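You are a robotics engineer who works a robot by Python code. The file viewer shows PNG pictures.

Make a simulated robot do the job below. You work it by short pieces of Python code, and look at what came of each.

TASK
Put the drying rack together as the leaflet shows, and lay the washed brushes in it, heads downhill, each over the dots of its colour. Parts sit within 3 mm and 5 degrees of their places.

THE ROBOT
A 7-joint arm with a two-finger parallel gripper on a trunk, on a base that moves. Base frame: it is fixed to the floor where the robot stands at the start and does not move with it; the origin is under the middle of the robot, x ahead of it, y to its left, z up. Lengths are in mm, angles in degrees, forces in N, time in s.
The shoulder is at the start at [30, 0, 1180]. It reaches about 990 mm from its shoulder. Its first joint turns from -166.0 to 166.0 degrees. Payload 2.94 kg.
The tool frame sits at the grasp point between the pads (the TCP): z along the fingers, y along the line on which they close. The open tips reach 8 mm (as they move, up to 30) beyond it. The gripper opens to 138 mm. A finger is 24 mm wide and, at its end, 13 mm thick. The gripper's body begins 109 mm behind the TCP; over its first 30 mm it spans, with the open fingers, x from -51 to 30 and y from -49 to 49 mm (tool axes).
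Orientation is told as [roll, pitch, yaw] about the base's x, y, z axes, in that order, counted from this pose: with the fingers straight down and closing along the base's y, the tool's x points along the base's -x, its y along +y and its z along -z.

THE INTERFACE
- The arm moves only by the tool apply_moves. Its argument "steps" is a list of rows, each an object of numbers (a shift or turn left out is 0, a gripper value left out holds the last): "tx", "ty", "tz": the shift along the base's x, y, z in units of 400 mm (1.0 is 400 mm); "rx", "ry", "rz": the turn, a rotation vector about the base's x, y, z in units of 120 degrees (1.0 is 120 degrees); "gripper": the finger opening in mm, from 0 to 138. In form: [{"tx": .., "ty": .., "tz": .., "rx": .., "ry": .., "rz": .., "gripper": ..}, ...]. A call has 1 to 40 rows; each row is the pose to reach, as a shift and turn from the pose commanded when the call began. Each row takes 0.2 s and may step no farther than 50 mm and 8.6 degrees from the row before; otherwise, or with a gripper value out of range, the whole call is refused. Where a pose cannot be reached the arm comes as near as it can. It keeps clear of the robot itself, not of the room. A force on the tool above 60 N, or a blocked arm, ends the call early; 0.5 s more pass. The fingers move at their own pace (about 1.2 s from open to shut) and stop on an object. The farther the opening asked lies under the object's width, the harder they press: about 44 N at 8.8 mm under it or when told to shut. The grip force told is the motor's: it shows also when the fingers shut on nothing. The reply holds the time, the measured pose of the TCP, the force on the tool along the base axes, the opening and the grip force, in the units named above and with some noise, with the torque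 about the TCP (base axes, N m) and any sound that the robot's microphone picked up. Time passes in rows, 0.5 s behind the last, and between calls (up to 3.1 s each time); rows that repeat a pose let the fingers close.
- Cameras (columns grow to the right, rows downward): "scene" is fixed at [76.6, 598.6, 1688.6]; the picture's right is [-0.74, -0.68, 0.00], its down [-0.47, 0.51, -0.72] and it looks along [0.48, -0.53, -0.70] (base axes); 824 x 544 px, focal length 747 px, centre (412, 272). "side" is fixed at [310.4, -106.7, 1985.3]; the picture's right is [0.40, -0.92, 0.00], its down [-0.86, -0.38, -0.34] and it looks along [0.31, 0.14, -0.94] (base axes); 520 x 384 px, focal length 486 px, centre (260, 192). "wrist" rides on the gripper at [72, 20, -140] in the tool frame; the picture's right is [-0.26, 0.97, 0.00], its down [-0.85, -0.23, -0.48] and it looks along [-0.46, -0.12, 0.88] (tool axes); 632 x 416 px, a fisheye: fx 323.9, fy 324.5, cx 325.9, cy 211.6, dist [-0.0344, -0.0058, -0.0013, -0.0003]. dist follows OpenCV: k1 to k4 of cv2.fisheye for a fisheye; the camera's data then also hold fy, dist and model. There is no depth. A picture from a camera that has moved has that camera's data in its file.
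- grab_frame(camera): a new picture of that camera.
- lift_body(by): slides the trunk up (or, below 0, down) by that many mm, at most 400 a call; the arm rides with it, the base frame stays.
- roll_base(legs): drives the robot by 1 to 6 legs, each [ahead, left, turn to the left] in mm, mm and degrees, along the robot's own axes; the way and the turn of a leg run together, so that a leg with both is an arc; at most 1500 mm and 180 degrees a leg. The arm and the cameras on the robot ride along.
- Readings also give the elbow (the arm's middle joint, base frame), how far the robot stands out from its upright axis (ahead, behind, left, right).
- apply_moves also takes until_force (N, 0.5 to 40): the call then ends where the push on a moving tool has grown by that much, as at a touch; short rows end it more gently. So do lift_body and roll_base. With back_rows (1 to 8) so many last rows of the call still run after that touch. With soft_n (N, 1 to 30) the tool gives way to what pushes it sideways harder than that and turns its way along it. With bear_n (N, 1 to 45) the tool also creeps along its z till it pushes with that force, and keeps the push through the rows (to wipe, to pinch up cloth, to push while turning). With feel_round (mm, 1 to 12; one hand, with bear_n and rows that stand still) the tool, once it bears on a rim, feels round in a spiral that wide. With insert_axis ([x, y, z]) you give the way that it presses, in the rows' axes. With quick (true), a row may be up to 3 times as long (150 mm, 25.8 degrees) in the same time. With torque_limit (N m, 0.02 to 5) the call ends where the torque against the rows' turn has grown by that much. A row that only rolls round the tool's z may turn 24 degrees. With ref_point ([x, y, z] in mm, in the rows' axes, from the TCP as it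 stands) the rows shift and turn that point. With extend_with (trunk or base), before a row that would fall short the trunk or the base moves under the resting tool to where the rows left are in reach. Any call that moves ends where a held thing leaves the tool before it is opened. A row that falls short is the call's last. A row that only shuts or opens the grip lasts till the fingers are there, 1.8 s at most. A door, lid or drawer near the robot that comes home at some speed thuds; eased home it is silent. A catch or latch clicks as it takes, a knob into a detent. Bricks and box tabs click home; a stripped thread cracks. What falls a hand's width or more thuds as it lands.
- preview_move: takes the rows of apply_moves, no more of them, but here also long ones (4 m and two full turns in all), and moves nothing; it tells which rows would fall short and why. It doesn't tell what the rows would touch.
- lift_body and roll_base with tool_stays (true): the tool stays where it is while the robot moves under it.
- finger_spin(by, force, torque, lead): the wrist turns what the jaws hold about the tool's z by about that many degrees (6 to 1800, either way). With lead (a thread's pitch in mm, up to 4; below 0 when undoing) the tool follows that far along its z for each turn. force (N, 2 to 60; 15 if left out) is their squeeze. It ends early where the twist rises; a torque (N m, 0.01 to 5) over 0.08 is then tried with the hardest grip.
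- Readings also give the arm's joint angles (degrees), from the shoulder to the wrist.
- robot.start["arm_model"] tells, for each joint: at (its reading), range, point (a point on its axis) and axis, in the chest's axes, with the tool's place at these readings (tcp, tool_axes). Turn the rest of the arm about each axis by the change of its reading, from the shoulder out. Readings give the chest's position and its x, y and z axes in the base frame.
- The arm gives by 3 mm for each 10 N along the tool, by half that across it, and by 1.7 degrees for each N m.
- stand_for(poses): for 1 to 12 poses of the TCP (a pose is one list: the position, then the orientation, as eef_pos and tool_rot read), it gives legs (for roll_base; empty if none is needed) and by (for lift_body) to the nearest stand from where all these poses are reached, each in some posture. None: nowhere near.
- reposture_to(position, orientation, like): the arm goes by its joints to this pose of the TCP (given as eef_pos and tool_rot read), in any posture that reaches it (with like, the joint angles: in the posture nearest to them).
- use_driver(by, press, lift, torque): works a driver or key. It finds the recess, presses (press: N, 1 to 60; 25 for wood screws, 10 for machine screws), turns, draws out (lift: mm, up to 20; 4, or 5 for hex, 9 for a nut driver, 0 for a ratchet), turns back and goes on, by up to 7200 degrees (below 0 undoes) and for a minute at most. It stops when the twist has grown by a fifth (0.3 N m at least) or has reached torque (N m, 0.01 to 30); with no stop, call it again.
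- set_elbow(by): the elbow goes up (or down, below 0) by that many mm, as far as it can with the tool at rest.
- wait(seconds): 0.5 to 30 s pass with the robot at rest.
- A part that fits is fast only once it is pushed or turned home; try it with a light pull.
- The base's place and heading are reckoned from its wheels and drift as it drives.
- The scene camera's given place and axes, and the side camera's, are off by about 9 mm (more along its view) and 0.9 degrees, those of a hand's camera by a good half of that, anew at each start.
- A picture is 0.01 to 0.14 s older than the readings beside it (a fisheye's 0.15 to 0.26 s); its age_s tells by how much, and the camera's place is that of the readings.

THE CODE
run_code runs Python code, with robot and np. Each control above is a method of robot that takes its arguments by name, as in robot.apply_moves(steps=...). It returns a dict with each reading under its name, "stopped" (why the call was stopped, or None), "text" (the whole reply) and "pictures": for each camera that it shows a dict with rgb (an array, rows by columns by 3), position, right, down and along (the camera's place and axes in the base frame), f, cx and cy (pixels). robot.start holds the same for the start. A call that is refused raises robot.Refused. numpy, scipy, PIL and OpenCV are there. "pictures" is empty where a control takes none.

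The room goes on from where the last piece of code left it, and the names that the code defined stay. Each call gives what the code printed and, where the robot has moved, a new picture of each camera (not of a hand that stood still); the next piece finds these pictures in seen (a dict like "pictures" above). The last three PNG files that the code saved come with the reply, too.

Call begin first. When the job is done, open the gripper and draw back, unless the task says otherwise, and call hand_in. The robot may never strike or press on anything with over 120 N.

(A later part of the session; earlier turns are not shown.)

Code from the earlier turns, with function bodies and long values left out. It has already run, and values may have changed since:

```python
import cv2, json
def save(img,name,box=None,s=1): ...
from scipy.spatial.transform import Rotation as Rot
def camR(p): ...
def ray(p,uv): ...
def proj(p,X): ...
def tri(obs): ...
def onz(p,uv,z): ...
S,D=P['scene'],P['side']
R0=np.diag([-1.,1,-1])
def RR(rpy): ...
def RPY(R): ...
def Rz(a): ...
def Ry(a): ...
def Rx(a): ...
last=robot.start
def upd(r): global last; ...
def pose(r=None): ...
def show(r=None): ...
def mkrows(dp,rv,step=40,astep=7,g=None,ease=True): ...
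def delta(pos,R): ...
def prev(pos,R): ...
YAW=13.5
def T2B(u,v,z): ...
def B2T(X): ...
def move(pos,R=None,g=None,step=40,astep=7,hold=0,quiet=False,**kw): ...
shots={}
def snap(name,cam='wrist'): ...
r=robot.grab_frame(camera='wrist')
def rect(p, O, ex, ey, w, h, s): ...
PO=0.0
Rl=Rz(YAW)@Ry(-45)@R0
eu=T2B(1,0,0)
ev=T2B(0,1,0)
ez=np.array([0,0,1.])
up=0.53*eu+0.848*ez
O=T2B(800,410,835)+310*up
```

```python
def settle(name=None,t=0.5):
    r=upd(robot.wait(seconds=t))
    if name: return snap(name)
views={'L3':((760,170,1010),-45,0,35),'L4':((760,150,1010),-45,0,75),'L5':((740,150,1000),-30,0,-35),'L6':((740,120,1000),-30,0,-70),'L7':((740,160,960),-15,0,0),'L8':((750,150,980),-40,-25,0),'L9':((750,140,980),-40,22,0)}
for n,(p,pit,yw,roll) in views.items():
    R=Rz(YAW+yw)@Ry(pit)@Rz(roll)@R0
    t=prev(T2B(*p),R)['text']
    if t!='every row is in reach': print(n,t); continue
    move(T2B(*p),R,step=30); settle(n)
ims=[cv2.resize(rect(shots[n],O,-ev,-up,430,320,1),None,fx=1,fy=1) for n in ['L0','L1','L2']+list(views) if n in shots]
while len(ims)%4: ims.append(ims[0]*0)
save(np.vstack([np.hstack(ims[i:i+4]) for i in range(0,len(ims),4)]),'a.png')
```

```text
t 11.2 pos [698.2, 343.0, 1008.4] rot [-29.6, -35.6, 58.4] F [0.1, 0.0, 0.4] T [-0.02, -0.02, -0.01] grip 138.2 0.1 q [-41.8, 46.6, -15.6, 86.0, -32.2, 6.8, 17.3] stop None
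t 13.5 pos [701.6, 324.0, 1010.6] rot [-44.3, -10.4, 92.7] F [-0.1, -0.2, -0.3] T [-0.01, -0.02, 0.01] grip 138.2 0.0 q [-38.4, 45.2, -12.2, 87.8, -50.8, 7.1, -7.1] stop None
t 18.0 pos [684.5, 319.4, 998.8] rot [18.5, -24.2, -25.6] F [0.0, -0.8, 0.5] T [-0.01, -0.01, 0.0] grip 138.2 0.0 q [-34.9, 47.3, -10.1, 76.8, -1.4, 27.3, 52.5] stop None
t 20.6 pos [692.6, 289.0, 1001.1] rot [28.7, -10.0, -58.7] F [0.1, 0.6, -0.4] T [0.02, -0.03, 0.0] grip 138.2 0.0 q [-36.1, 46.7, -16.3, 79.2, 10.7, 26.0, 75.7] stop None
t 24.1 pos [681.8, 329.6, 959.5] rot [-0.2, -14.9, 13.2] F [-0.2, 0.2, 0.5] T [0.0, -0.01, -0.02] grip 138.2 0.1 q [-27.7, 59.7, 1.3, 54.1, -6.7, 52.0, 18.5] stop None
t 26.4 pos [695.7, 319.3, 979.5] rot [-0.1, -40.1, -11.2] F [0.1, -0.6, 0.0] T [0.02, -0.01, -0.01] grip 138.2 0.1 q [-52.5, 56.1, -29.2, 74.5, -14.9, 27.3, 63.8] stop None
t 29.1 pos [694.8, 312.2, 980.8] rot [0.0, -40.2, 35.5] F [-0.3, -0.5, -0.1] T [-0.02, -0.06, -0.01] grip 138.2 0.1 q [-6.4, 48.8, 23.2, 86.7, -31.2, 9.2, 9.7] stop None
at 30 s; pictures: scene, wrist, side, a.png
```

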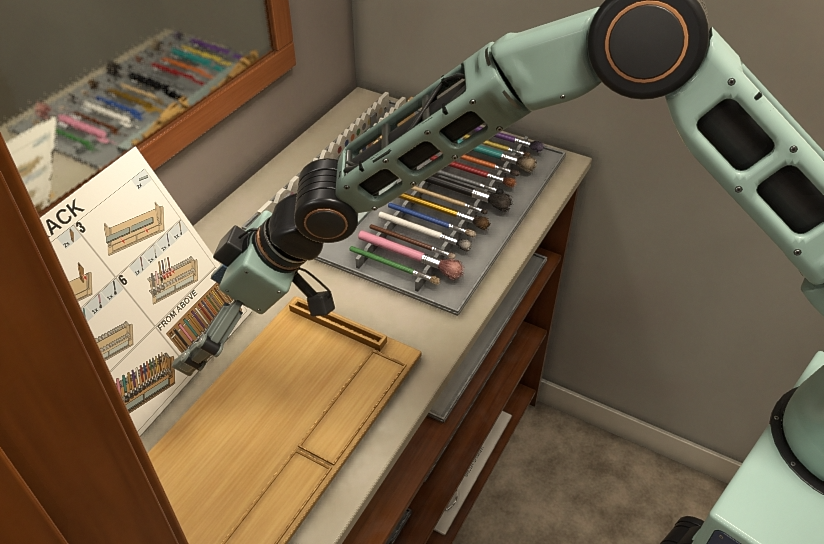

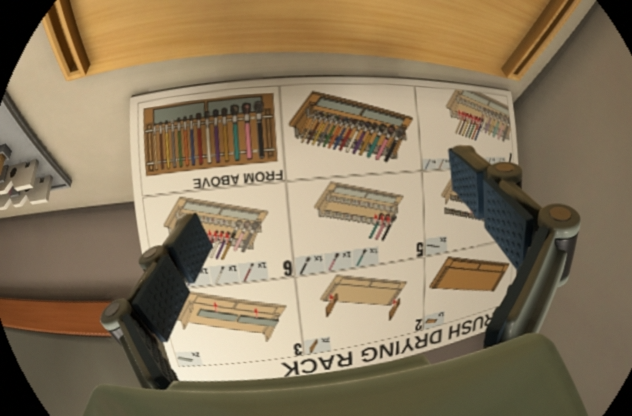

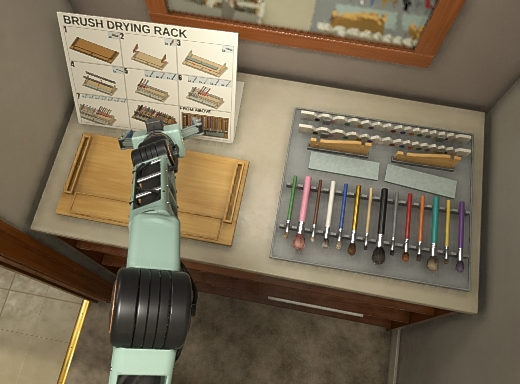

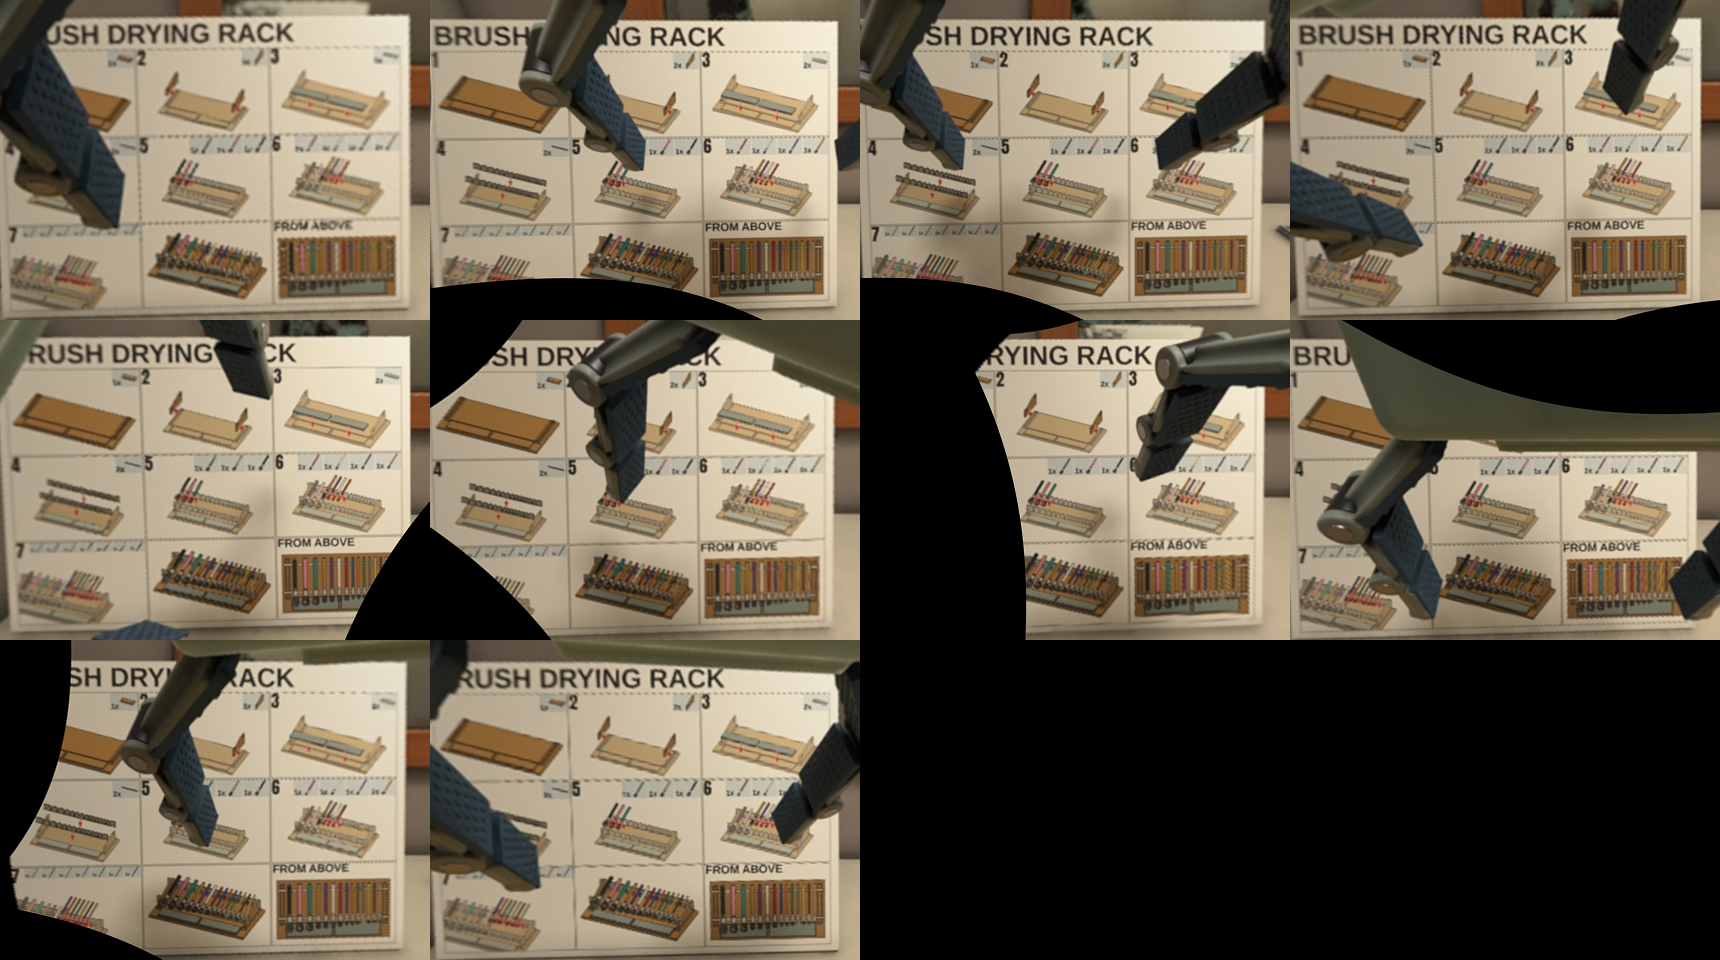

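```python
from scipy.optimize import least_squares
from scipy.sparse import lil_matrix
CAL=np.zeros(6)   # camera-frame shift (mm), camera-frame rotation (deg)
def cal(p,c=None):
    c=CAL if c is None else c
    q=dict(p); R=camR(p); U,_,Vt=np.linalg.svd(R); R=U@Vt
    q['position']=np.array(p['position'],float)+R@c[:3]
    R2=R@Rot.from_rotvec(c[3:6],degrees=True).as_matrix()
    q['right'],q['down'],q['along']=R2.T
    return q
# finger mask for open gripper
mask=np.full((416,632),255,np.uint8)
for poly in [[(90,315),(135,255),(192,205),(220,245),(175,335),(190,380),(140,392)],[(442,140),(475,140),(585,205),(580,280),(550,340),(478,355),(505,265),(448,195)],[(70,416),(88,378),(300,372),(480,340),(555,328),(600,416)]]:
    cv2.fillPoly(mask,[np.array(poly,np.int32)],0)
mask[:4]=0;mask[:,:4]=0;mask[:,-4:]=0
yy,xx=np.mgrid[:416,:632]; mask[np.hypot(xx-326,yy-211)>315]=0
names=['L%d'%i for i in range(10)]
def plane_frame(pl):
    Rp=Rot.from_rotvec([pl[0],pl[1],0],degrees=True).as_matrix()
    B=np.array([-ev,-up/np.linalg.norm(up),np.cross(-ev,-up/np.linalg.norm(up))]).T@Rp
    Oc=O+215*(-ev)+160*(-up)+pl[2]*B[:,2]
    return Oc-215*B[:,0]-160*B[:,1],B[:,0],B[:,1]
def gather(pl,srch,cams):
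    Op,ex,ey=plane_frame(pl); s=2
    G={};M={}
    for n in names:
        p=cams[n]
        G[n]=cv2.cvtColor(rect(p,Op,ex,ey,430,320,s),cv2.COLOR_RGB2GRAY).astype(np.float32)
        M[n]=rect({**p,'rgb':mask},Op,ex,ey,430,320,s)>250
    tracks=[];used=[]
    for ref in ['L2','L1','L3']:
        mm=cv2.erode(M[ref].astype(np.uint8),np.ones((45,45),np.uint8)); mm[:70]=0;mm[-55:]=0;mm[:,:40]=0;mm[:,-90:]=0
        for c in cv2.goodFeaturesToTrack(G[ref],150,0.02,22,mask=mm,blockSize=9)[:,0]:
            x,y=int(c[0]),int(c[1])
            if any(np.hypot(x-a,y-b)<22 for a,b in used): continue
            used.append((x,y)); h=20
            T=G[ref][y-h:y+h+1,x-h:x+h+1]; ob={}
            for n in names:
                x0,y0=max(0,x-h-srch),max(0,y-h-srch)
                W=G[n][y0:y+h+srch+1,x0:x+h+srch+1]
                C=cv2.matchTemplate(W,T,cv2.TM_CCOEFF_NORMED); j,i=np.unravel_index(C.argmax(),C.shape)
                if C[j,i]<0.88 or not(0<i<C.shape[1]-1 and 0<j<C.shape[0]-1): continue
                dx=.5*(C[j,i-1]-C[j,i+1])/(C[j,i-1]-2*C[j,i]+C[j,i+1]); dy=.5*(C[j-1,i]-C[j+1,i])/(C[j-1,i]-2*C[j,i]+C[j+1,i])
                X,Y=x0+i+h,y0+j+h
                if not M[n][Y-h:Y+h+1,X-h:X+h+1].all(): continue
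                ob[n]=proj(cams[n],Op+ex*(X+dx+.5)/s+ey*(Y+dy+.5)/s)
            if len(ob)>=4: tracks.append(((x+.5)/s,(y+.5)/s,ob))
    return tracks
def ba(tracks,c0,pl0,free=False):
    idx={n:[k for k,t in enumerate(tracks) if n in t[2]] for n in names}
    uv={n:np.array([tracks[k][2][n] for k in idx[n]]) for n in names}
    K=len(tracks); NP=6*len(names) if free else 0
    def f(x):
        Op,ex,ey=plane_frame(x[6:9]); ab=x[9+NP:].reshape(-1,2); X=Op+ab[:,:1]*ex+ab[:,1:]*ey
        out=[]
        for i,n in enumerate(names):
            p=cal(shots[n],x[:6])
            if free: p=cal(p,x[9+6*i:15+6*i])
            out.append((proj(p,X[idx[n]])-uv[n]).ravel())
        if free: out.append((x[9:9+NP].reshape(-1,6)/np.array([.3,.3,.3,.08,.08,.08])*0.3).ravel())
        return np.concatenate(out)
    x0=np.r_[c0,pl0,np.zeros(NP),np.array([t[:2] for t in tracks]).ravel()]
    r=least_squares(f,x0,loss='soft_l1',f_scale=0.5,max_nfev=30)
    return r.x,r.fun
pl=np.zeros(3)
for it,srch in enumerate([36,10,6]):
    tr=gather(pl,srch,{n:cal(shots[n]) for n in names})
    x,res=ba(tr,CAL,pl); CAL=x[:6];pl=x[6:9]
    print(len(tr),len(res)//2,CAL,pl,np.median(abs(res)),res.std())
x,res=ba(tr,CAL,pl,True); print(x[:9],np.median(abs(res)),res.std()); print(x[9:69].reshape(-1,6))
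```

```text
182 1306 [ 2.79  4.86 -2.8   0.23 -0.22  0.37] [ 1.57 -1.1   2.99] 0.3486433893655061 0.9434505657047381
178 1296 [ 2.8   4.81 -2.78  0.21 -0.22  0.37] [ 1.55 -1.08  2.95] 0.34263357880745815 0.7303769195021679
176 1291 [ 2.77  4.98 -2.75  0.26 -0.22  0.38] [ 1.53 -1.06  3.05] 0.3442812320905375 0.7160313435607062
[ 1.98  2.42 -3.72 -0.23 -0.06  0.37  1.87 -1.3   3.36] 0.04933647061619695 0.1330405499350652
[[-0.34  0.02  0.76  0.33 -0.05  0.16]
 [-0.17 -0.    0.5  -0.11 -0.06 -0.07]
 [ 0.98  0.18 -0.41  0.01 -0.07 -0.08]
 [ 1.22  0.2  -0.1   0.02  0.06 -0.07]
 [-0.22 -0.24 -1.4  -0.02  0.08 -0.07]
 [-0.58 -0.05  0.15 -0.06 -0.01  0.1 ]
 [ 0.1  -0.48  0.26  0.02  0.02  0.02]
 [-0.13 -0.23  0.37  0.07 -0.    0.02]
 [ 0.21  0.02 -1.    0.03 -0.    0.09]
 [-0.05  0.77 -0.11 -0.16  0.03 -0.05]]
at 30 s; pictures: none, as the robot has not moved
```

```python
for n in names:
    p=shots[n]; Rt=RR(p['rot']); 
    print(n,Rt.T@(p['position']-p['tcp']),Rot.from_matrix(Rt.T@camR(p)).as_rotvec(degrees=True),p['age_s'])
for i in range(5):
    r=upd(robot.wait(seconds=0.5)); p=snap('t%d'%i)
    a=cv2.cvtColor(shots['L9']['rgb'],cv2.COLOR_RGB2GRAY)[90:250,220:430].astype(np.float32); b=cv2.cvtColor(p['rgb'],cv2.COLOR_RGB2GRAY)[90:250,220:430].astype(np.float32)
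    print(r['eef_pos'],r['tool_rot'],p['position'],p['along']*1000,cv2.phaseCorrelate(a,b)[0],r['chest position'])
```

```text
L0 [  71.21   19.89 -138.47] [-19.91 -26.   102.77] 0.207
L1 [  73.01   20.52 -139.22] [-19.92 -26.06 102.84] 0.232
L2 [  71.84   18.58 -138.4 ] [-19.98 -25.85 102.79] 0.214
L3 [  73.52   19.67 -138.87] [-19.86 -26.21 102.72] 0.213
L4 [  71.71   20.52 -137.41] [-19.81 -26.   102.76] 0.228
L5 [  70.78   20.27 -139.32] [-19.87 -26.   102.68] 0.225
L6 [  71.5    18.74 -138.63] [-19.8  -26.13 102.8 ] 0.207
L7 [  72.68   19.45 -138.93] [-20.06 -26.07 102.72] 0.238
L8 [  72.3    18.46 -138.47] [-20.06 -25.93 102.49] 0.237
L9 [  72.99   20.32 -137.78] [-19.94 -26.07 102.76] 0.236
[695.0, 311.7, 980.5] [0.1, -40.1, 35.4] [ 565.4  244.3 1038.9] [ 820.1  431.1 -376.3] (0.13549898384293613, 0.3576837806666475) [-0.9, -0.3, 1179.9]
[695.0, 311.7, 980.6] [0.1, -40.1, 35.4] [ 565.4  244.3 1039. ] [ 820.1  431.1 -376.3] (0.19027710603192816, 0.31379145966184296) [-0.9, -0.3, 1179.9]
[695.0, 311.7, 980.6] [0.1, -40.1, 35.4] [ 565.4  244.3 1039. ] [ 820.1  431.1 -376.3] (0.19385491084126727, 0.3171428701218417) [-0.9, -0.3, 1179.9]
[695.0, 311.7, 980.6] [0.1, -40.1, 35.4] [ 565.4  244.3 1039. ] [ 820.1  431.1 -376.3] (0.1563510739270697, 0.29914594531800276) [-0.9, -0.3, 1179.9]
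[695.0, 311.7, 980.6] [0.1, -40.1, 35.4] [ 565.5  244.3 1039. ] [ 820.1  431.1 -376.3] (0.19450730300550845, 0.3090079865069697) [-0.9, -0.3, 1179.9]
at 32 s; pictures: scene, wrist, side
```

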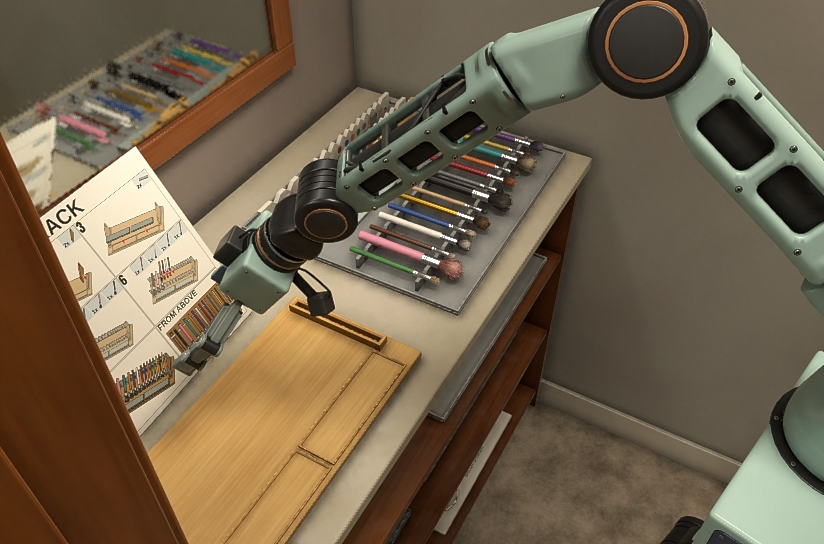

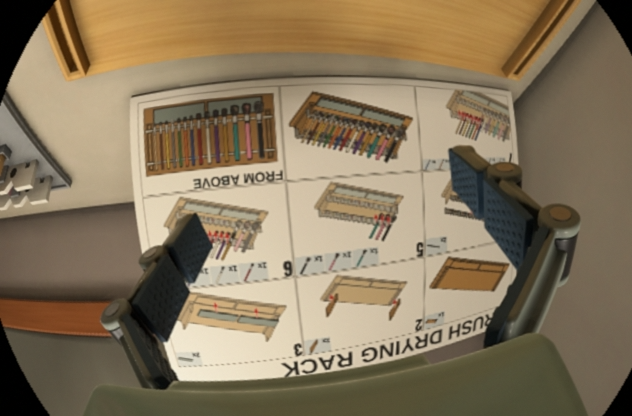

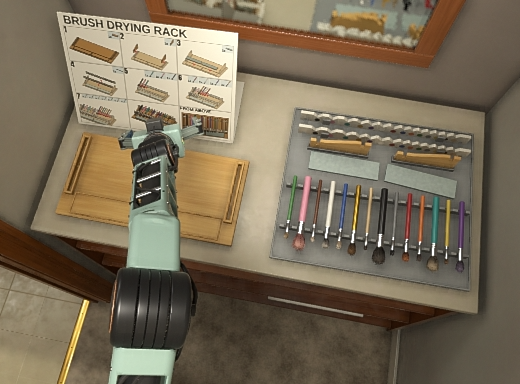

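```python
names=['L%d'%i for i in range(1,10)]
print(shots['L9']['tcp'],shots['L9']['rot'],shots['L9']['position'],shots['L9']['along']*1000)
Rm=Rot.from_matrix([RR(shots[n]['rot']).T@camR(shots[n]) for n in names]).mean().as_matrix()
tm=np.array([72,20,-140.])
def fromtool(p):
    q=dict(p);Rt=RR(p['rot']);q['position']=p['tcp']+Rt@tm;q['right'],q['down'],q['along']=(Rt@Rm).T;return q
tr2=[(a,b,{n:v for n,v in o.items() if n in names}) for a,b,o in tr]
x,res=ba(tr2,CAL,pl); print('told',x[:9],np.median(abs(res)),res.std())
keep=dict(shots)
for n in names: shots[n]=fromtool(keep[n])
x,res=ba(tr2,CAL,pl); print('tool',x[:9],np.median(abs(res)),res.std())
x,res=ba(tr2,CAL,pl,True); print('tool',x[:9],np.median(abs(res)),res.std()); print(x[9:63].reshape(-1,6))
shots.update(keep)
x,res=ba(tr2,CAL,pl,True); print('told',x[:9],np.median(abs(res)),res.std()); print(x[9:63].reshape(-1,6))
```

```text
[695.  311.7 980.6] [  0.1 -40.1  35.4] [ 565.5  244.3 1039. ] [ 820.   431.3 -376.2]
told [ 1.74  2.61 -2.57 -0.19  0.03  0.36  1.72 -1.31  2.67] 0.28713000110062126 0.652267796121322
tool [ 2.03  0.92 -2.41 -0.38  0.09  0.26  1.89 -1.61  3.59] 0.21435878080003334 0.5153293363336942
tool [ 1.85  1.43 -2.06 -0.29  0.09  0.15  1.92 -1.4   4.56] 0.04650673220567114 0.12272510907346929
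[[ 0.45 -0.23 -0.05 -0.05 -0.06  0.05]
 [ 0.35  0.32  0.14  0.13  0.03  0.02]
 [ 0.36 -0.14 -0.64  0.03 -0.03 -0.08]
 [-0.22 -0.34  0.07  0.06  0.04 -0.07]
 [ 0.18  0.63  0.1  -0.09  0.04  0.08]
 [-0.21 -0.25  0.35  0.02 -0.15  0.06]
 [-0.31  0.01 -0.04 -0.02 -0.03  0.01]
 [-0.39 -0.05 -0.98 -0.01  0.14 -0.08]
 [-0.12  0.25  0.44 -0.05  0.   -0.01]]
told [ 1.89  2.48 -2.77 -0.26  0.01  0.29  1.91 -1.33  1.83] 0.04668011397546934 0.12738864853721124
[[ 0.03 -0.08  0.21 -0.08 -0.05 -0.05]
 [ 0.26  0.19 -0.72  0.04 -0.08 -0.05]
 [ 0.94  0.14  0.05  0.04  0.07 -0.05]
 [-0.26 -0.31 -1.15 -0.02  0.07 -0.06]
 [-0.65 -0.04  0.42 -0.03 -0.02  0.11]
 [ 0.13 -0.7   0.42  0.05  0.01  0.03]
 [-0.31 -0.12  0.4   0.06 -0.03  0.02]
 [ 0.1   0.15 -0.82  0.03 -0.01  0.12]
 [-0.05  1.02  0.1  -0.12  0.04 -0.04]]
at 32 s; pictures: none, as the robot has not moved
```

```python
CAL=np.array([1.95,1.2,-2.2,-0.33,0.09,0.2]); pl=np.array([1.9,-1.5,4.0])
def W(n): return cal(fromtool(shots[n]))
Op,lex,ley=plane_frame(pl); ln=-np.cross(lex,ley); print(B2T(Op),B2T(lex),B2T(ley),B2T(ln))
if ln[2]<0: ln=-ln
Cp=Op+336*lex+267*ley; print(B2T(Cp))
R=Rz(YAW-1)@Ry(-45)@R0
k=0
for da,db in [(0,-35),(12,-30),(-12,-28),(-5,-40),(6,-22)]:
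    tgt=Cp+da*lex+db*ley+ln*(27)
    if k==0:
        move(tgt+ln*50,R,step=30)
    move(tgt,R,step=15); settle('F%d'%k); k+=1
move(Cp-60*ley+ln*120,R)
ims=[rect(W('F%d'%i),Op+265*lex+220*ley,lex,ley,140,90,10) for i in range(5)]
save(ims[0],'a.png')
```

```text
[ 958.39  409.96 1101.51] [ 0.02 -1.   -0.01] [-0.5   0.   -0.87] [-0.86 -0.03  0.5 ]
[832.    74.19 865.99]
t 33.7 pos [746.1, 252.6, 935.5] rot [0.2, -44.7, 12.5] F [0.1, 0.1, -0.3] T [0.04, 0.01, 0.01] grip 138.2 0.0 q [-30.1, 54.2, -12.9, 84.7, -16.1, -2.3, 30.5] stop None
t 35.3 pos [785.3, 264.6, 910.1] rot [-0.3, -45.3, 12.8] F [-0.1, 0.5, -1.0] T [-0.01, 0.01, 0.0] grip 138.2 0.1 q [-28.0, 62.3, -11.1, 72.4, -16.1, 1.4, 30.0] stop None
t 36.5 pos [786.0, 251.6, 904.8] rot [0.4, -45.2, 11.9] F [0.4, -0.2, -0.3] T [-0.02, 0.01, -0.03] grip 138.2 0.2 q [-26.2, 62.2, -10.0, 73.1, -16.4, 0.7, 29.5] stop None
t 38.2 pos [781.8, 275.0, 904.3] rot [0.0, -44.6, 12.7] F [-0.2, -0.3, -0.8] T [0.0, 0.03, 0.0] grip 138.2 0.1 q [-28.9, 63.1, -11.2, 71.5, -15.4, 2.4, 30.3] stop None
t 39.3 pos [785.4, 269.7, 912.3] rot [0.3, -45.0, 12.5] F [0.1, -0.6, 0.6] T [-0.05, -0.03, -0.01] grip 138.2 0.2 q [-27.6, 62.2, -10.1, 71.4, -15.9, 2.6, 29.6] stop None
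t 40.9 pos [782.2, 257.7, 898.5] rot [-0.3, -45.4, 12.6] F [-0.4, -0.6, 0.6] T [-0.01, 0.01, -0.02] grip 138.2 0.1 q [-27.9, 62.9, -11.5, 73.5, -15.6, -0.3, 29.7] stop None
t 42.8 pos [719.3, 245.3, 979.9] rot [0.1, -44.9, 12.0] F [0.0, -0.1, 0.9] T [0.02, 0.03, 0.02] grip 138.2 0.0 q [-32.4, 46.5, -14.5, 91.9, -14.7, -1.6, 29.3] stop None
at 43 s; pictures: scene, wrist, side, a.png
```

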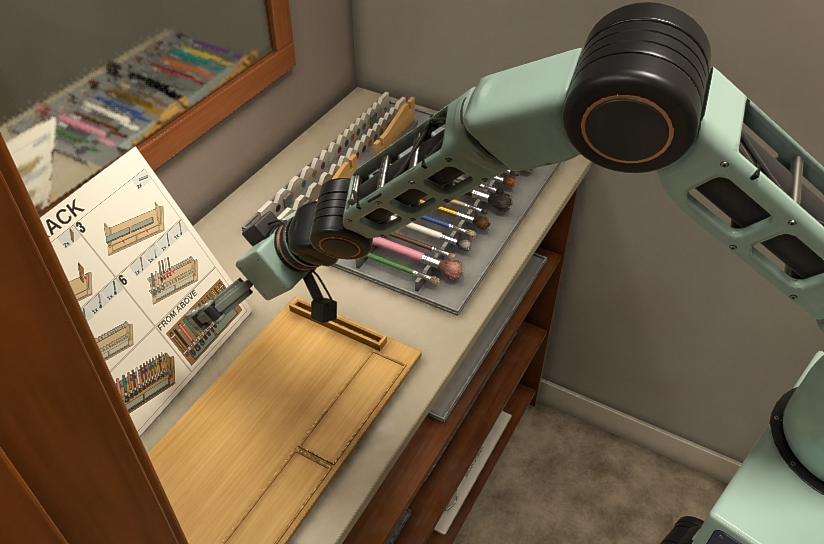

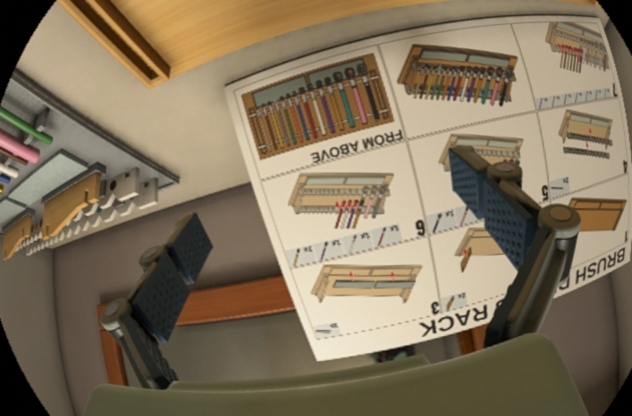

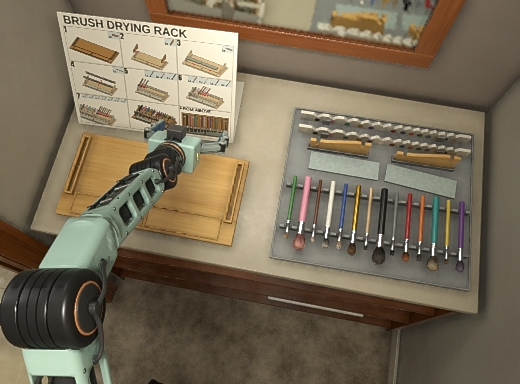

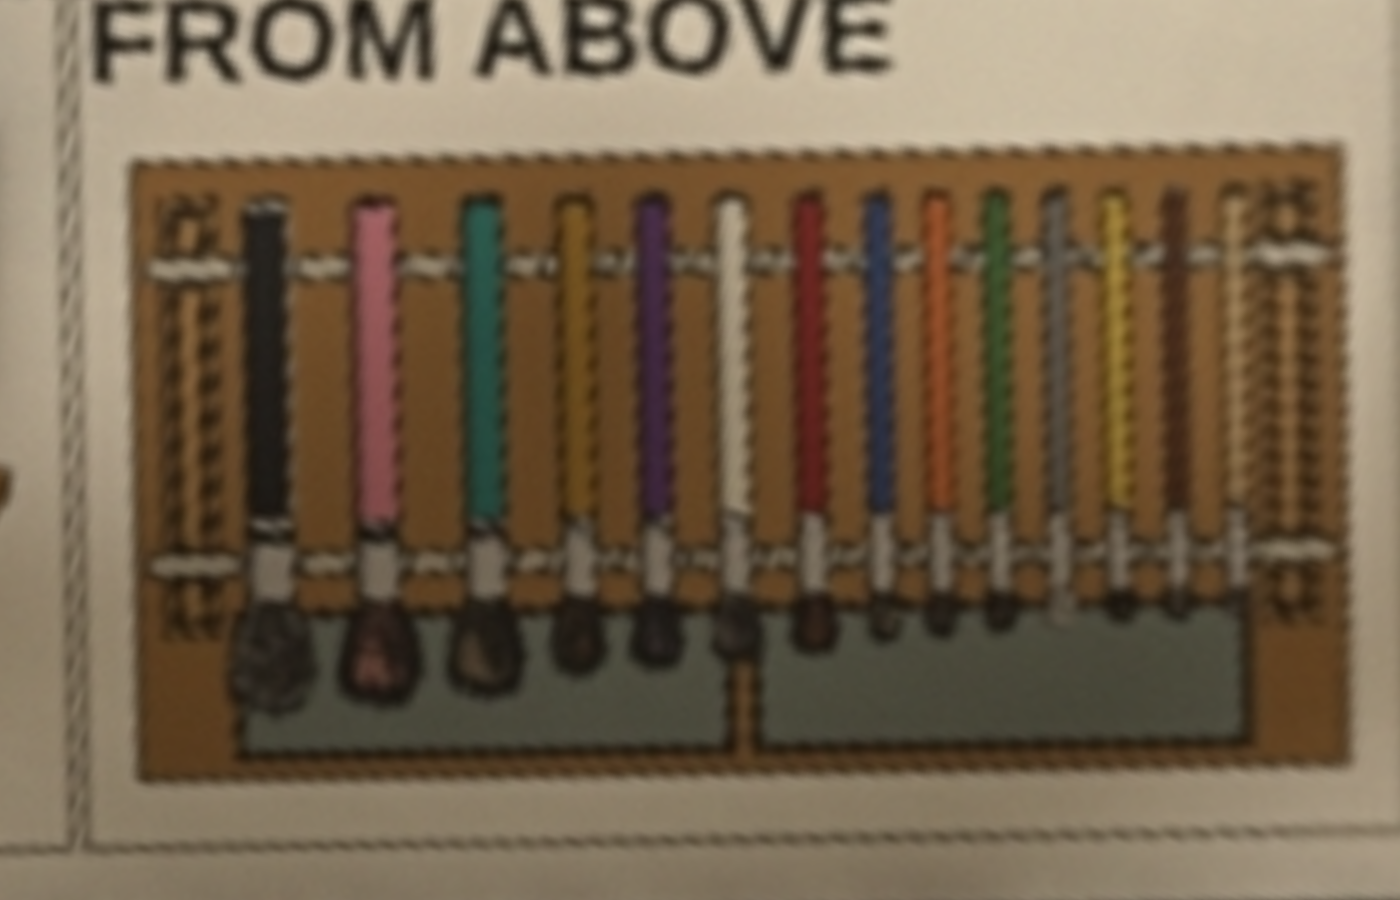

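```python
def stack(ims,ref=0):
    g0=cv2.GaussianBlur(cv2.cvtColor(ims[ref],cv2.COLOR_RGB2GRAY),(0,0),4).astype(np.float32); out=[]
    for im in ims:
        g=cv2.GaussianBlur(cv2.cvtColor(im,cv2.COLOR_RGB2GRAY),(0,0),4).astype(np.float32)
        sh=cv2.phaseCorrelate(g0,g)[0]
        H=np.eye(3,dtype=np.float32)
        cc,H=cv2.findTransformECC(g0,g,H,cv2.MOTION_HOMOGRAPHY,(3,100,1e-6))
        out.append(cv2.warpPerspective(im,H,g.shape[::-1],flags=cv2.INTER_LINEAR|cv2.WARP_INVERSE_MAP).astype(np.float32)); print(round(cc,3),end=' ')
    return np.mean(out,0)
a=np.radians(-0.8); lx2=lex*np.cos(a)+ley*np.sin(a); ly2=-lex*np.sin(a)+ley*np.cos(a)
ims=[rect(W('F%d'%i),Op+272*lex+230*ley,lx2,ly2,134,76,10) for i in range(5)]
TOP=stack(ims)
sharp=np.clip((TOP+1.2*(TOP-cv2.GaussianBlur(TOP,(0,0),7)))*1.4,0,255).astype(np.uint8)
save(sharp,'a.png')
ims=[rect(W(n),Op+135*lex+215*ley,lx2,ly2,140,90,10) for n in ['F0','F2','F3','L9']]
save(ims[1],'b.png')
```

```text
1.0 0.971 0.989 0.99 0.988
at 43 s; pictures: a.png, b.png
```

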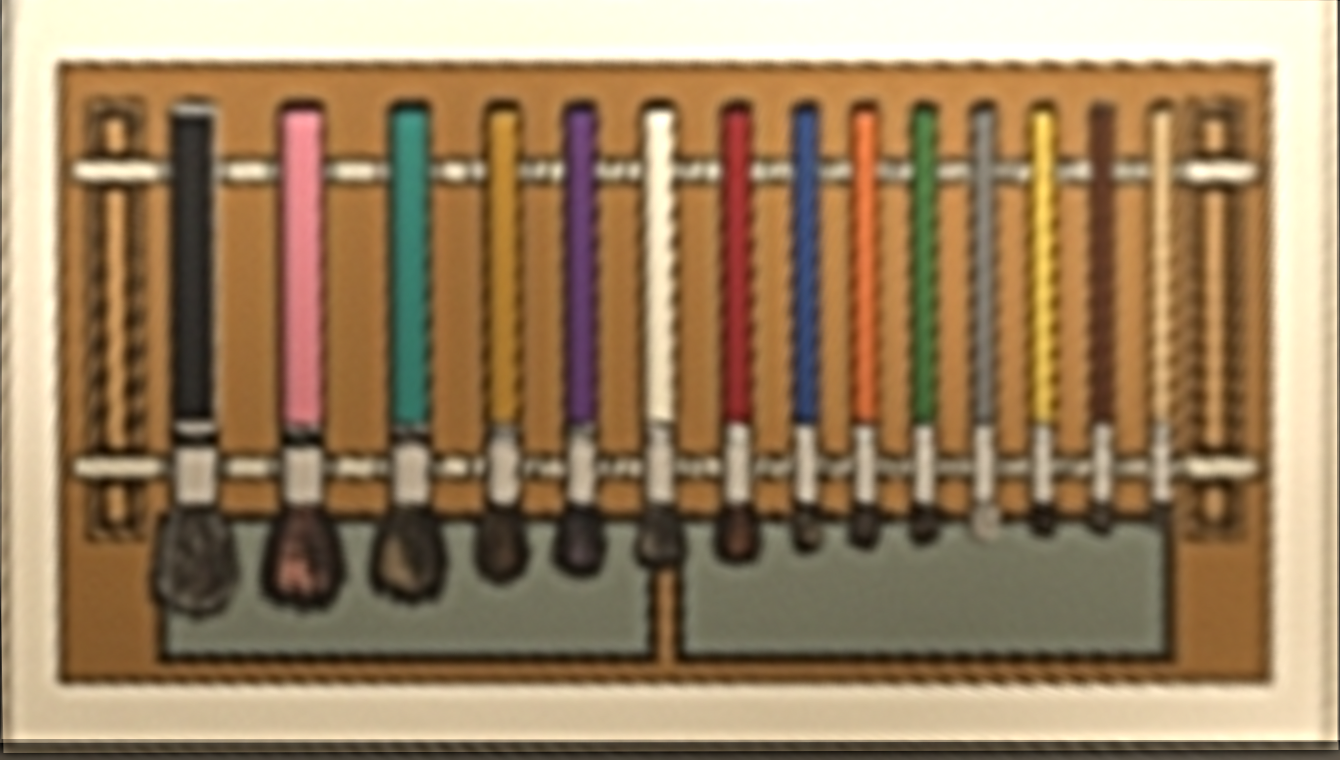

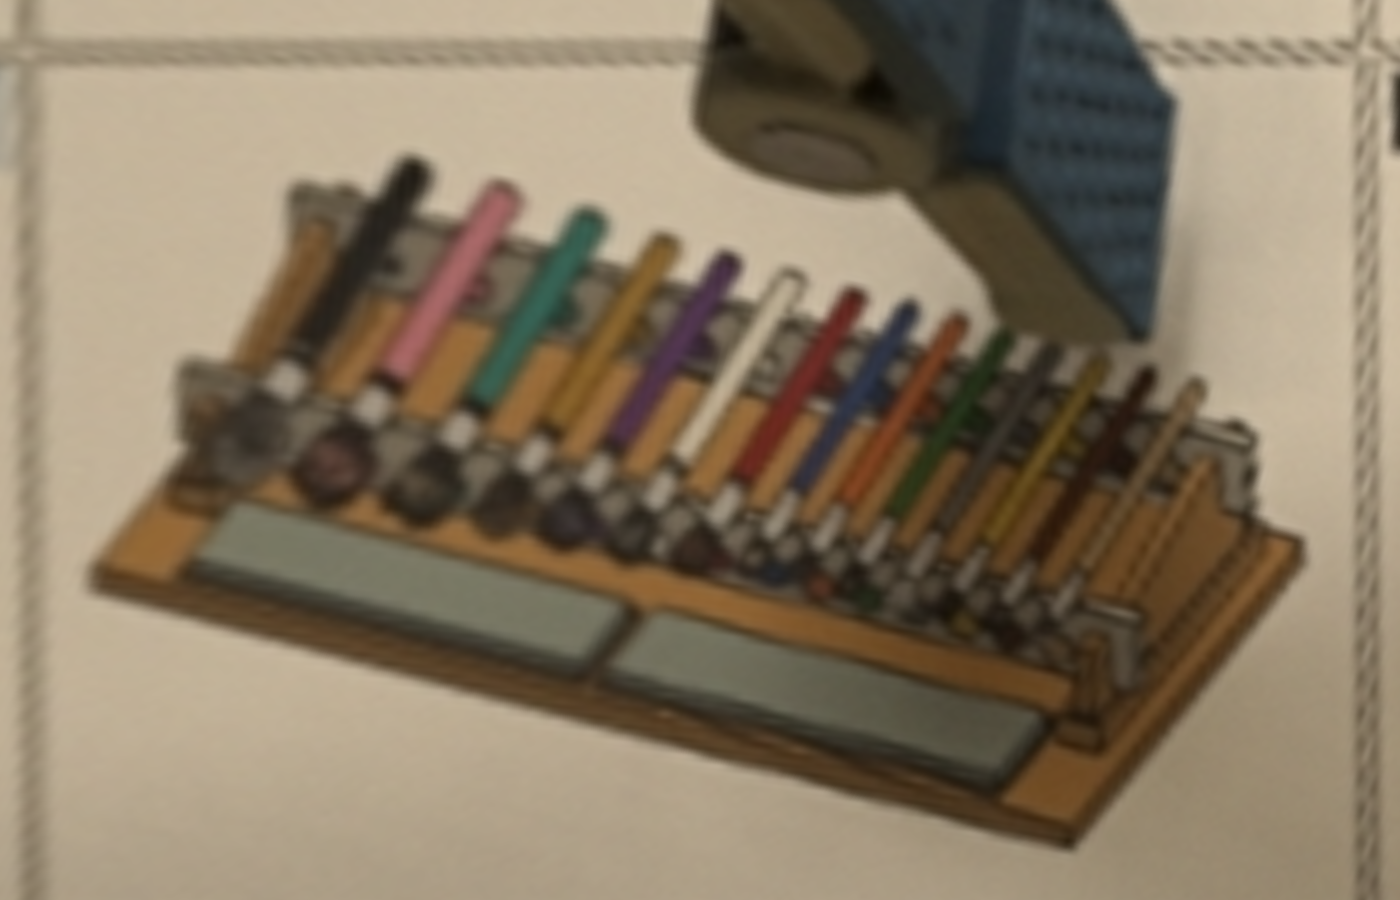

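```python
def ortho(p,u0,u1,v0,v1,z,s,grid=10):
    # rows: u from u1 (top) to u0 ; columns: v from v1 (left) to v0
    im=rect(p,T2B(u1,v1,z),-(T2B(0,1,0)-T2B(0,0,0)),-(T2B(1,0,0)-T2B(0,0,0)),v1-v0,u1-u0,s).copy()
    if grid:
        for u in range(int(np.ceil(u0/grid))*grid,int(u1)+1,grid):
            y=int(round((u1-u)*s)); cv2.line(im,(0,y),(8,y),(0,255,255),1); cv2.putText(im,str(u),(10,y+4),0,0.4,(0,255,255),1)
        for v in range(int(np.ceil(v0/grid))*grid,int(v1)+1,grid):
            x=int(round((v1-v)*s)); cv2.line(im,(x,0),(x,8),(0,255,255),1); cv2.putText(im,str(v),(x-12,20),0,0.4,(0,255,255),1)
    return im
def RT(yaw=0,pit=0): return Rz(YAW)@Ry(pit)@Rz(yaw)@R0
for n,(p,yw) in {'B0':((660,160,1010),0),'B1':((630,290,930),0),'B2':((660,160,930),0),'B3':((660,30,930),0),'B4':((690,-60,915),0),'B5':((600,-40,915),0)}.items():
    t=prev(T2B(*p),RT(yw))['text']
    if t!='every row is in reach': print(n,t); continue
    move(T2B(*p),RT(yw),step=35); settle(n)
save(ortho(W('B0'),500,800,-100,420,845,2.7,20),'a.png')
save(ortho(W('B4'),520,790,-120,60,845,5,10),'b.png')
```

```text
t 45.0 pos [604.9, 311.6, 1011.7] rot [0.3, 0.1, 13.7] F [-1.0, 0.6, -0.9] T [-0.02, -0.02, 0.01] grip 138.2 0.0 q [-23.4, 54.6, 10.7, 54.5, -9.0, 71.6, 18.7] stop None
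t 47.3 pos [546.4, 427.1, 929.3] rot [-0.4, -0.1, 13.7] F [-0.4, 0.2, -0.2] T [0.01, 0.0, -0.02] grip 138.2 0.0 q [-35.8, 63.7, 9.6, 50.5, -9.8, 66.6, 30.3] stop None
t 49.3 pos [603.1, 312.1, 929.0] rot [0.1, 0.2, 13.4] F [0.0, 0.0, -0.3] T [-0.01, 0.02, -0.01] grip 138.2 0.1 q [-23.7, 59.7, 9.6, 58.6, -9.1, 62.5, 19.5] stop None
t 51.4 pos [635.9, 181.2, 931.4] rot [0.3, 0.2, 13.4] F [0.4, 0.6, 0.6] T [0.02, 0.01, 0.01] grip 138.2 0.1 q [-10.4, 55.9, 11.3, 66.0, -10.5, 59.1, 8.8] stop None
t 53.3 pos [684.0, 102.3, 912.7] rot [0.1, -0.3, 13.8] F [0.5, 0.0, -0.1] T [0.02, 0.02, -0.01] grip 138.2 0.0 q [-3.9, 62.8, 10.8, 55.2, -10.7, 62.5, 0.0] stop None
t 55.2 pos [594.1, 100.2, 914.4] rot [-0.2, -0.1, 13.3] F [0.2, -0.7, -0.1] T [0.03, -0.06, -0.02] grip 138.2 0.0 q [-3.4, 48.3, 10.2, 84.3, -10.6, 48.3, 4.0] stop None
at 56 s; pictures: scene, wrist, side, a.png, b.png
```

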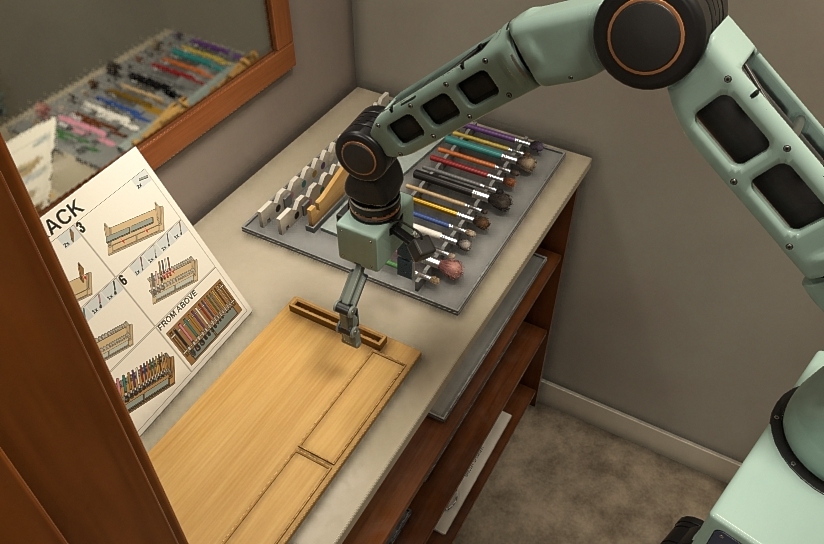

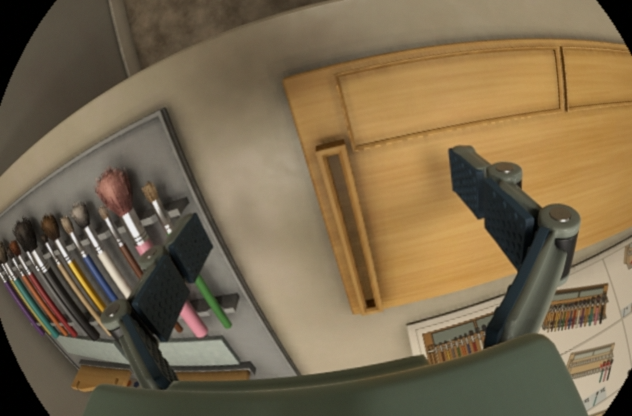

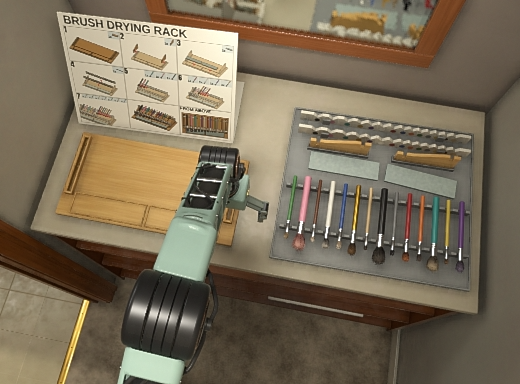

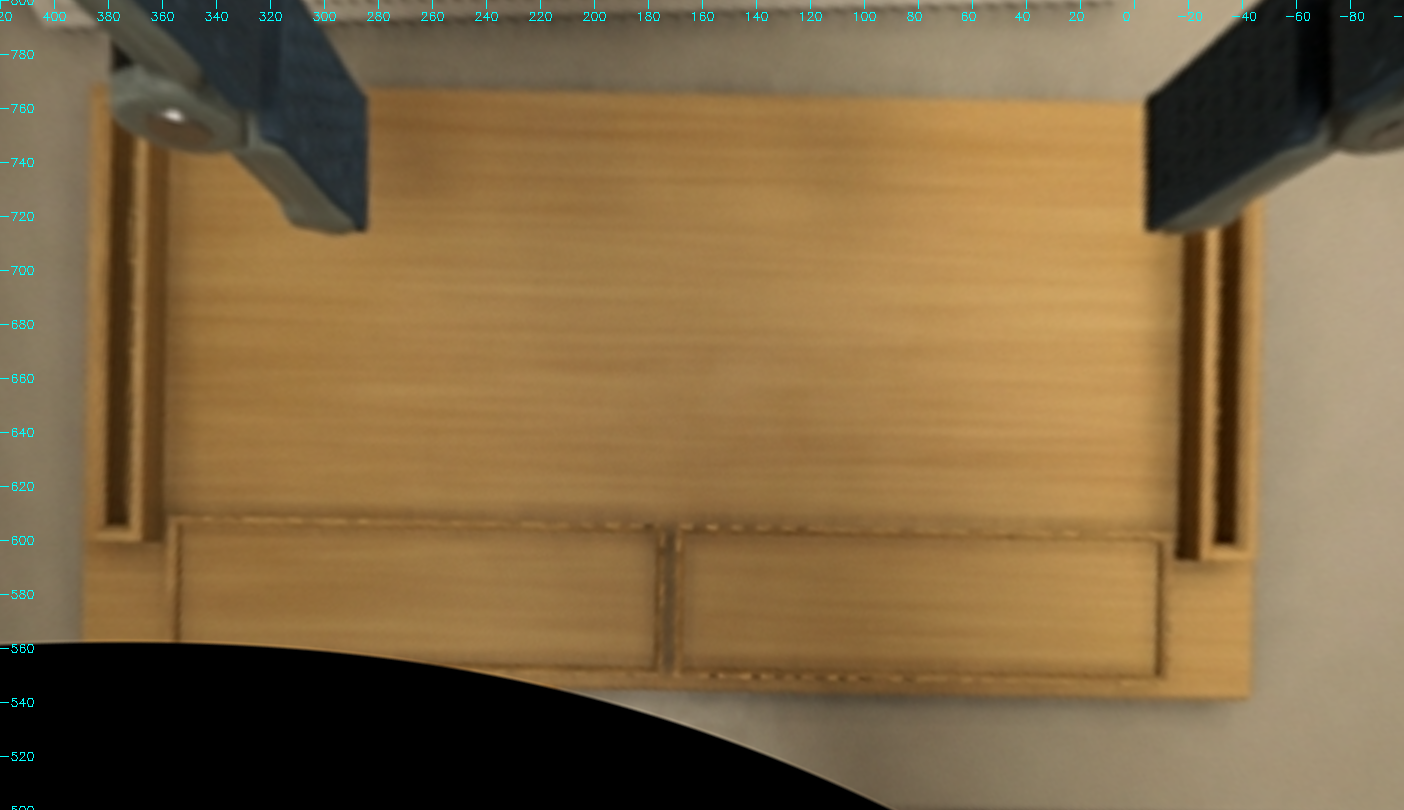

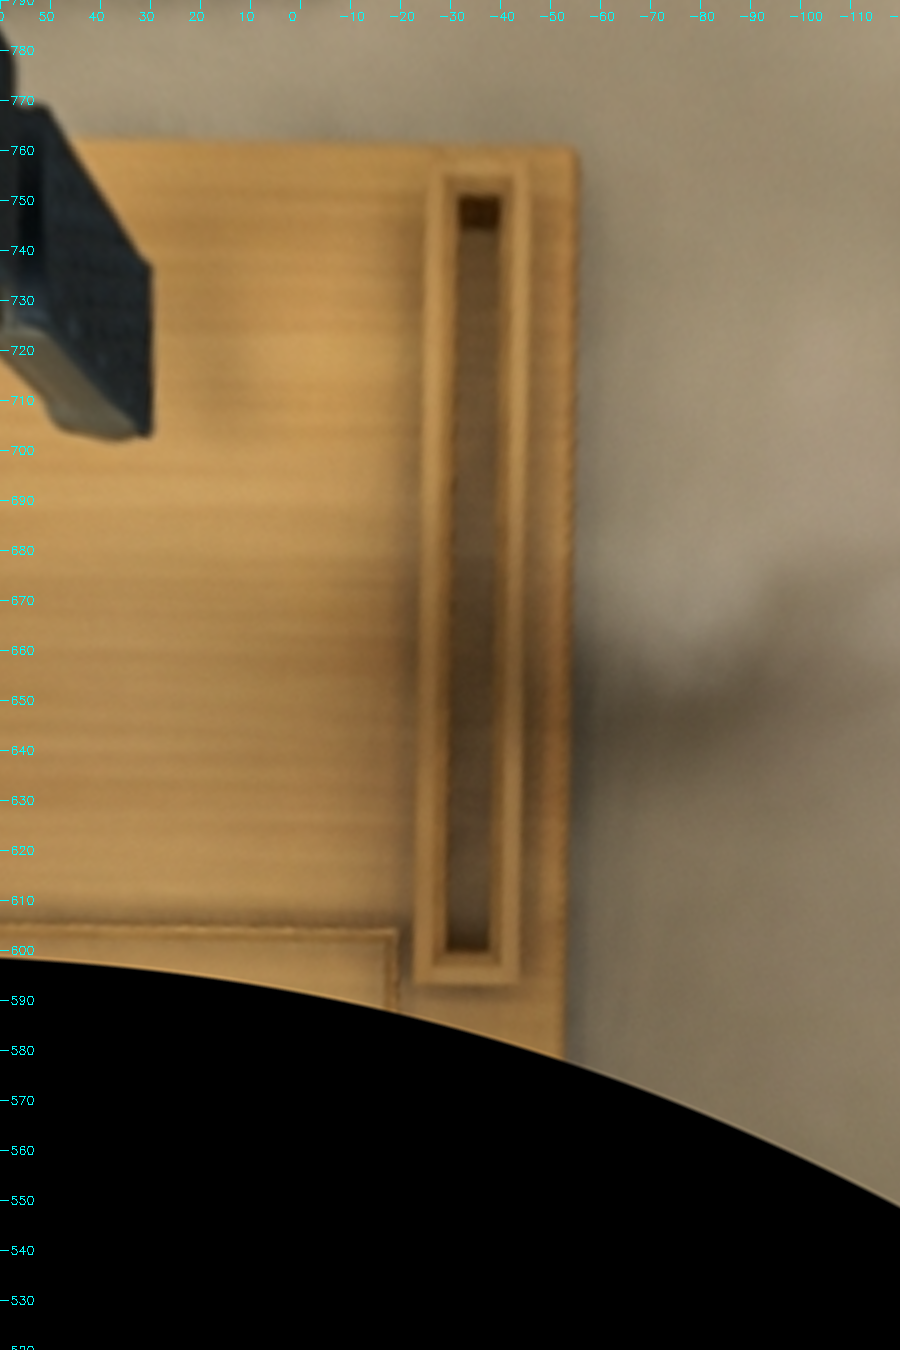

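```python
def gray(a): return cv2.cvtColor(a,cv2.COLOR_RGB2GRAY).astype(np.float32)
def sweep(ns,u,v,zs,hu=10,hv=10,s=3):
    best=[]
    for z in zs:
        ims=[gray(ortho(W(n) if isinstance(n,str) else n,u-hu,u+hu,v-hv,v+hv,z,s,0)) for n in ns]
        ims=[cv2.GaussianBlur(i,(0,0),1.5)-cv2.GaussianBlur(i,(0,0),9) for i in ims]
        ims=[(i-i.mean())/i.std() for i in ims]
        best.append(np.mean([np.mean(a*b) for k,a in enumerate(ims) for b in ims[k+1:]]))
    return zs[int(np.argmax(best))],round(float(max(best)),2)
zs=np.arange(815,865,0.5)
print('board corner nr',sweep(['B0','B5'],541,-52,zs))
print('board corner fr',sweep(['B4','B5'],762,-54,zs))
print('recess mid',sweep(['B0','B2','B3','B1'],603,172,zs))
print('recess r',sweep(['B0','B3','B5'],603,-12,zs,6,6))
print('sock r',sweep(['B4','B3','B5'],598,-34,zs,8,9))
print('sock l',sweep(['B0','B1'],603,372,zs,8,9))
def grip(g,n=1):
    r=upd(robot.apply_moves(steps=[dict(gripper=float(g))]*n)); return r
move(T2B(660,60,915),RT(0))
out=[]
for g in [60,30,15,0]:
    r=grip(g); settle('G%d'%g); print(last['grip_width'],last['gripper_force'],last['eef_pos']); out.append(shots['G%d'%g]['rgb'][100:416,170:480])
save(np.vstack([np.hstack(out[:2]),np.hstack(out[2:])]),'a.png',None,2)
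```

```text
board corner nr (np.float64(831.5), 0.81)
board corner fr (np.float64(838.0), 0.43)
recess mid (np.float64(843.0), 0.5)
recess r (np.float64(845.5), 0.32)
sock r (np.float64(846.0), 0.81)
sock l (np.float64(854.0), 0.9)
t 57.1 pos [628.7, 212.3, 915.8] rot [0.2, 0.4, 13.3] F [0.1, 1.3, 0.2] T [0.02, -0.01, 0.01] grip 138.2 0.1 q [-14.1, 57.7, 10.2, 65.0, -9.9, 58.4, 11.6] stop None
60.0 0.0 [628.6, 212.4, 916.0]
29.9 0.2 [628.6, 212.4, 916.0]
14.7 0.1 [628.6, 212.4, 916.0]
0.1 34.7 [628.6, 212.4, 916.0]
at 62 s; pictures: scene, wrist, side, a.png
```

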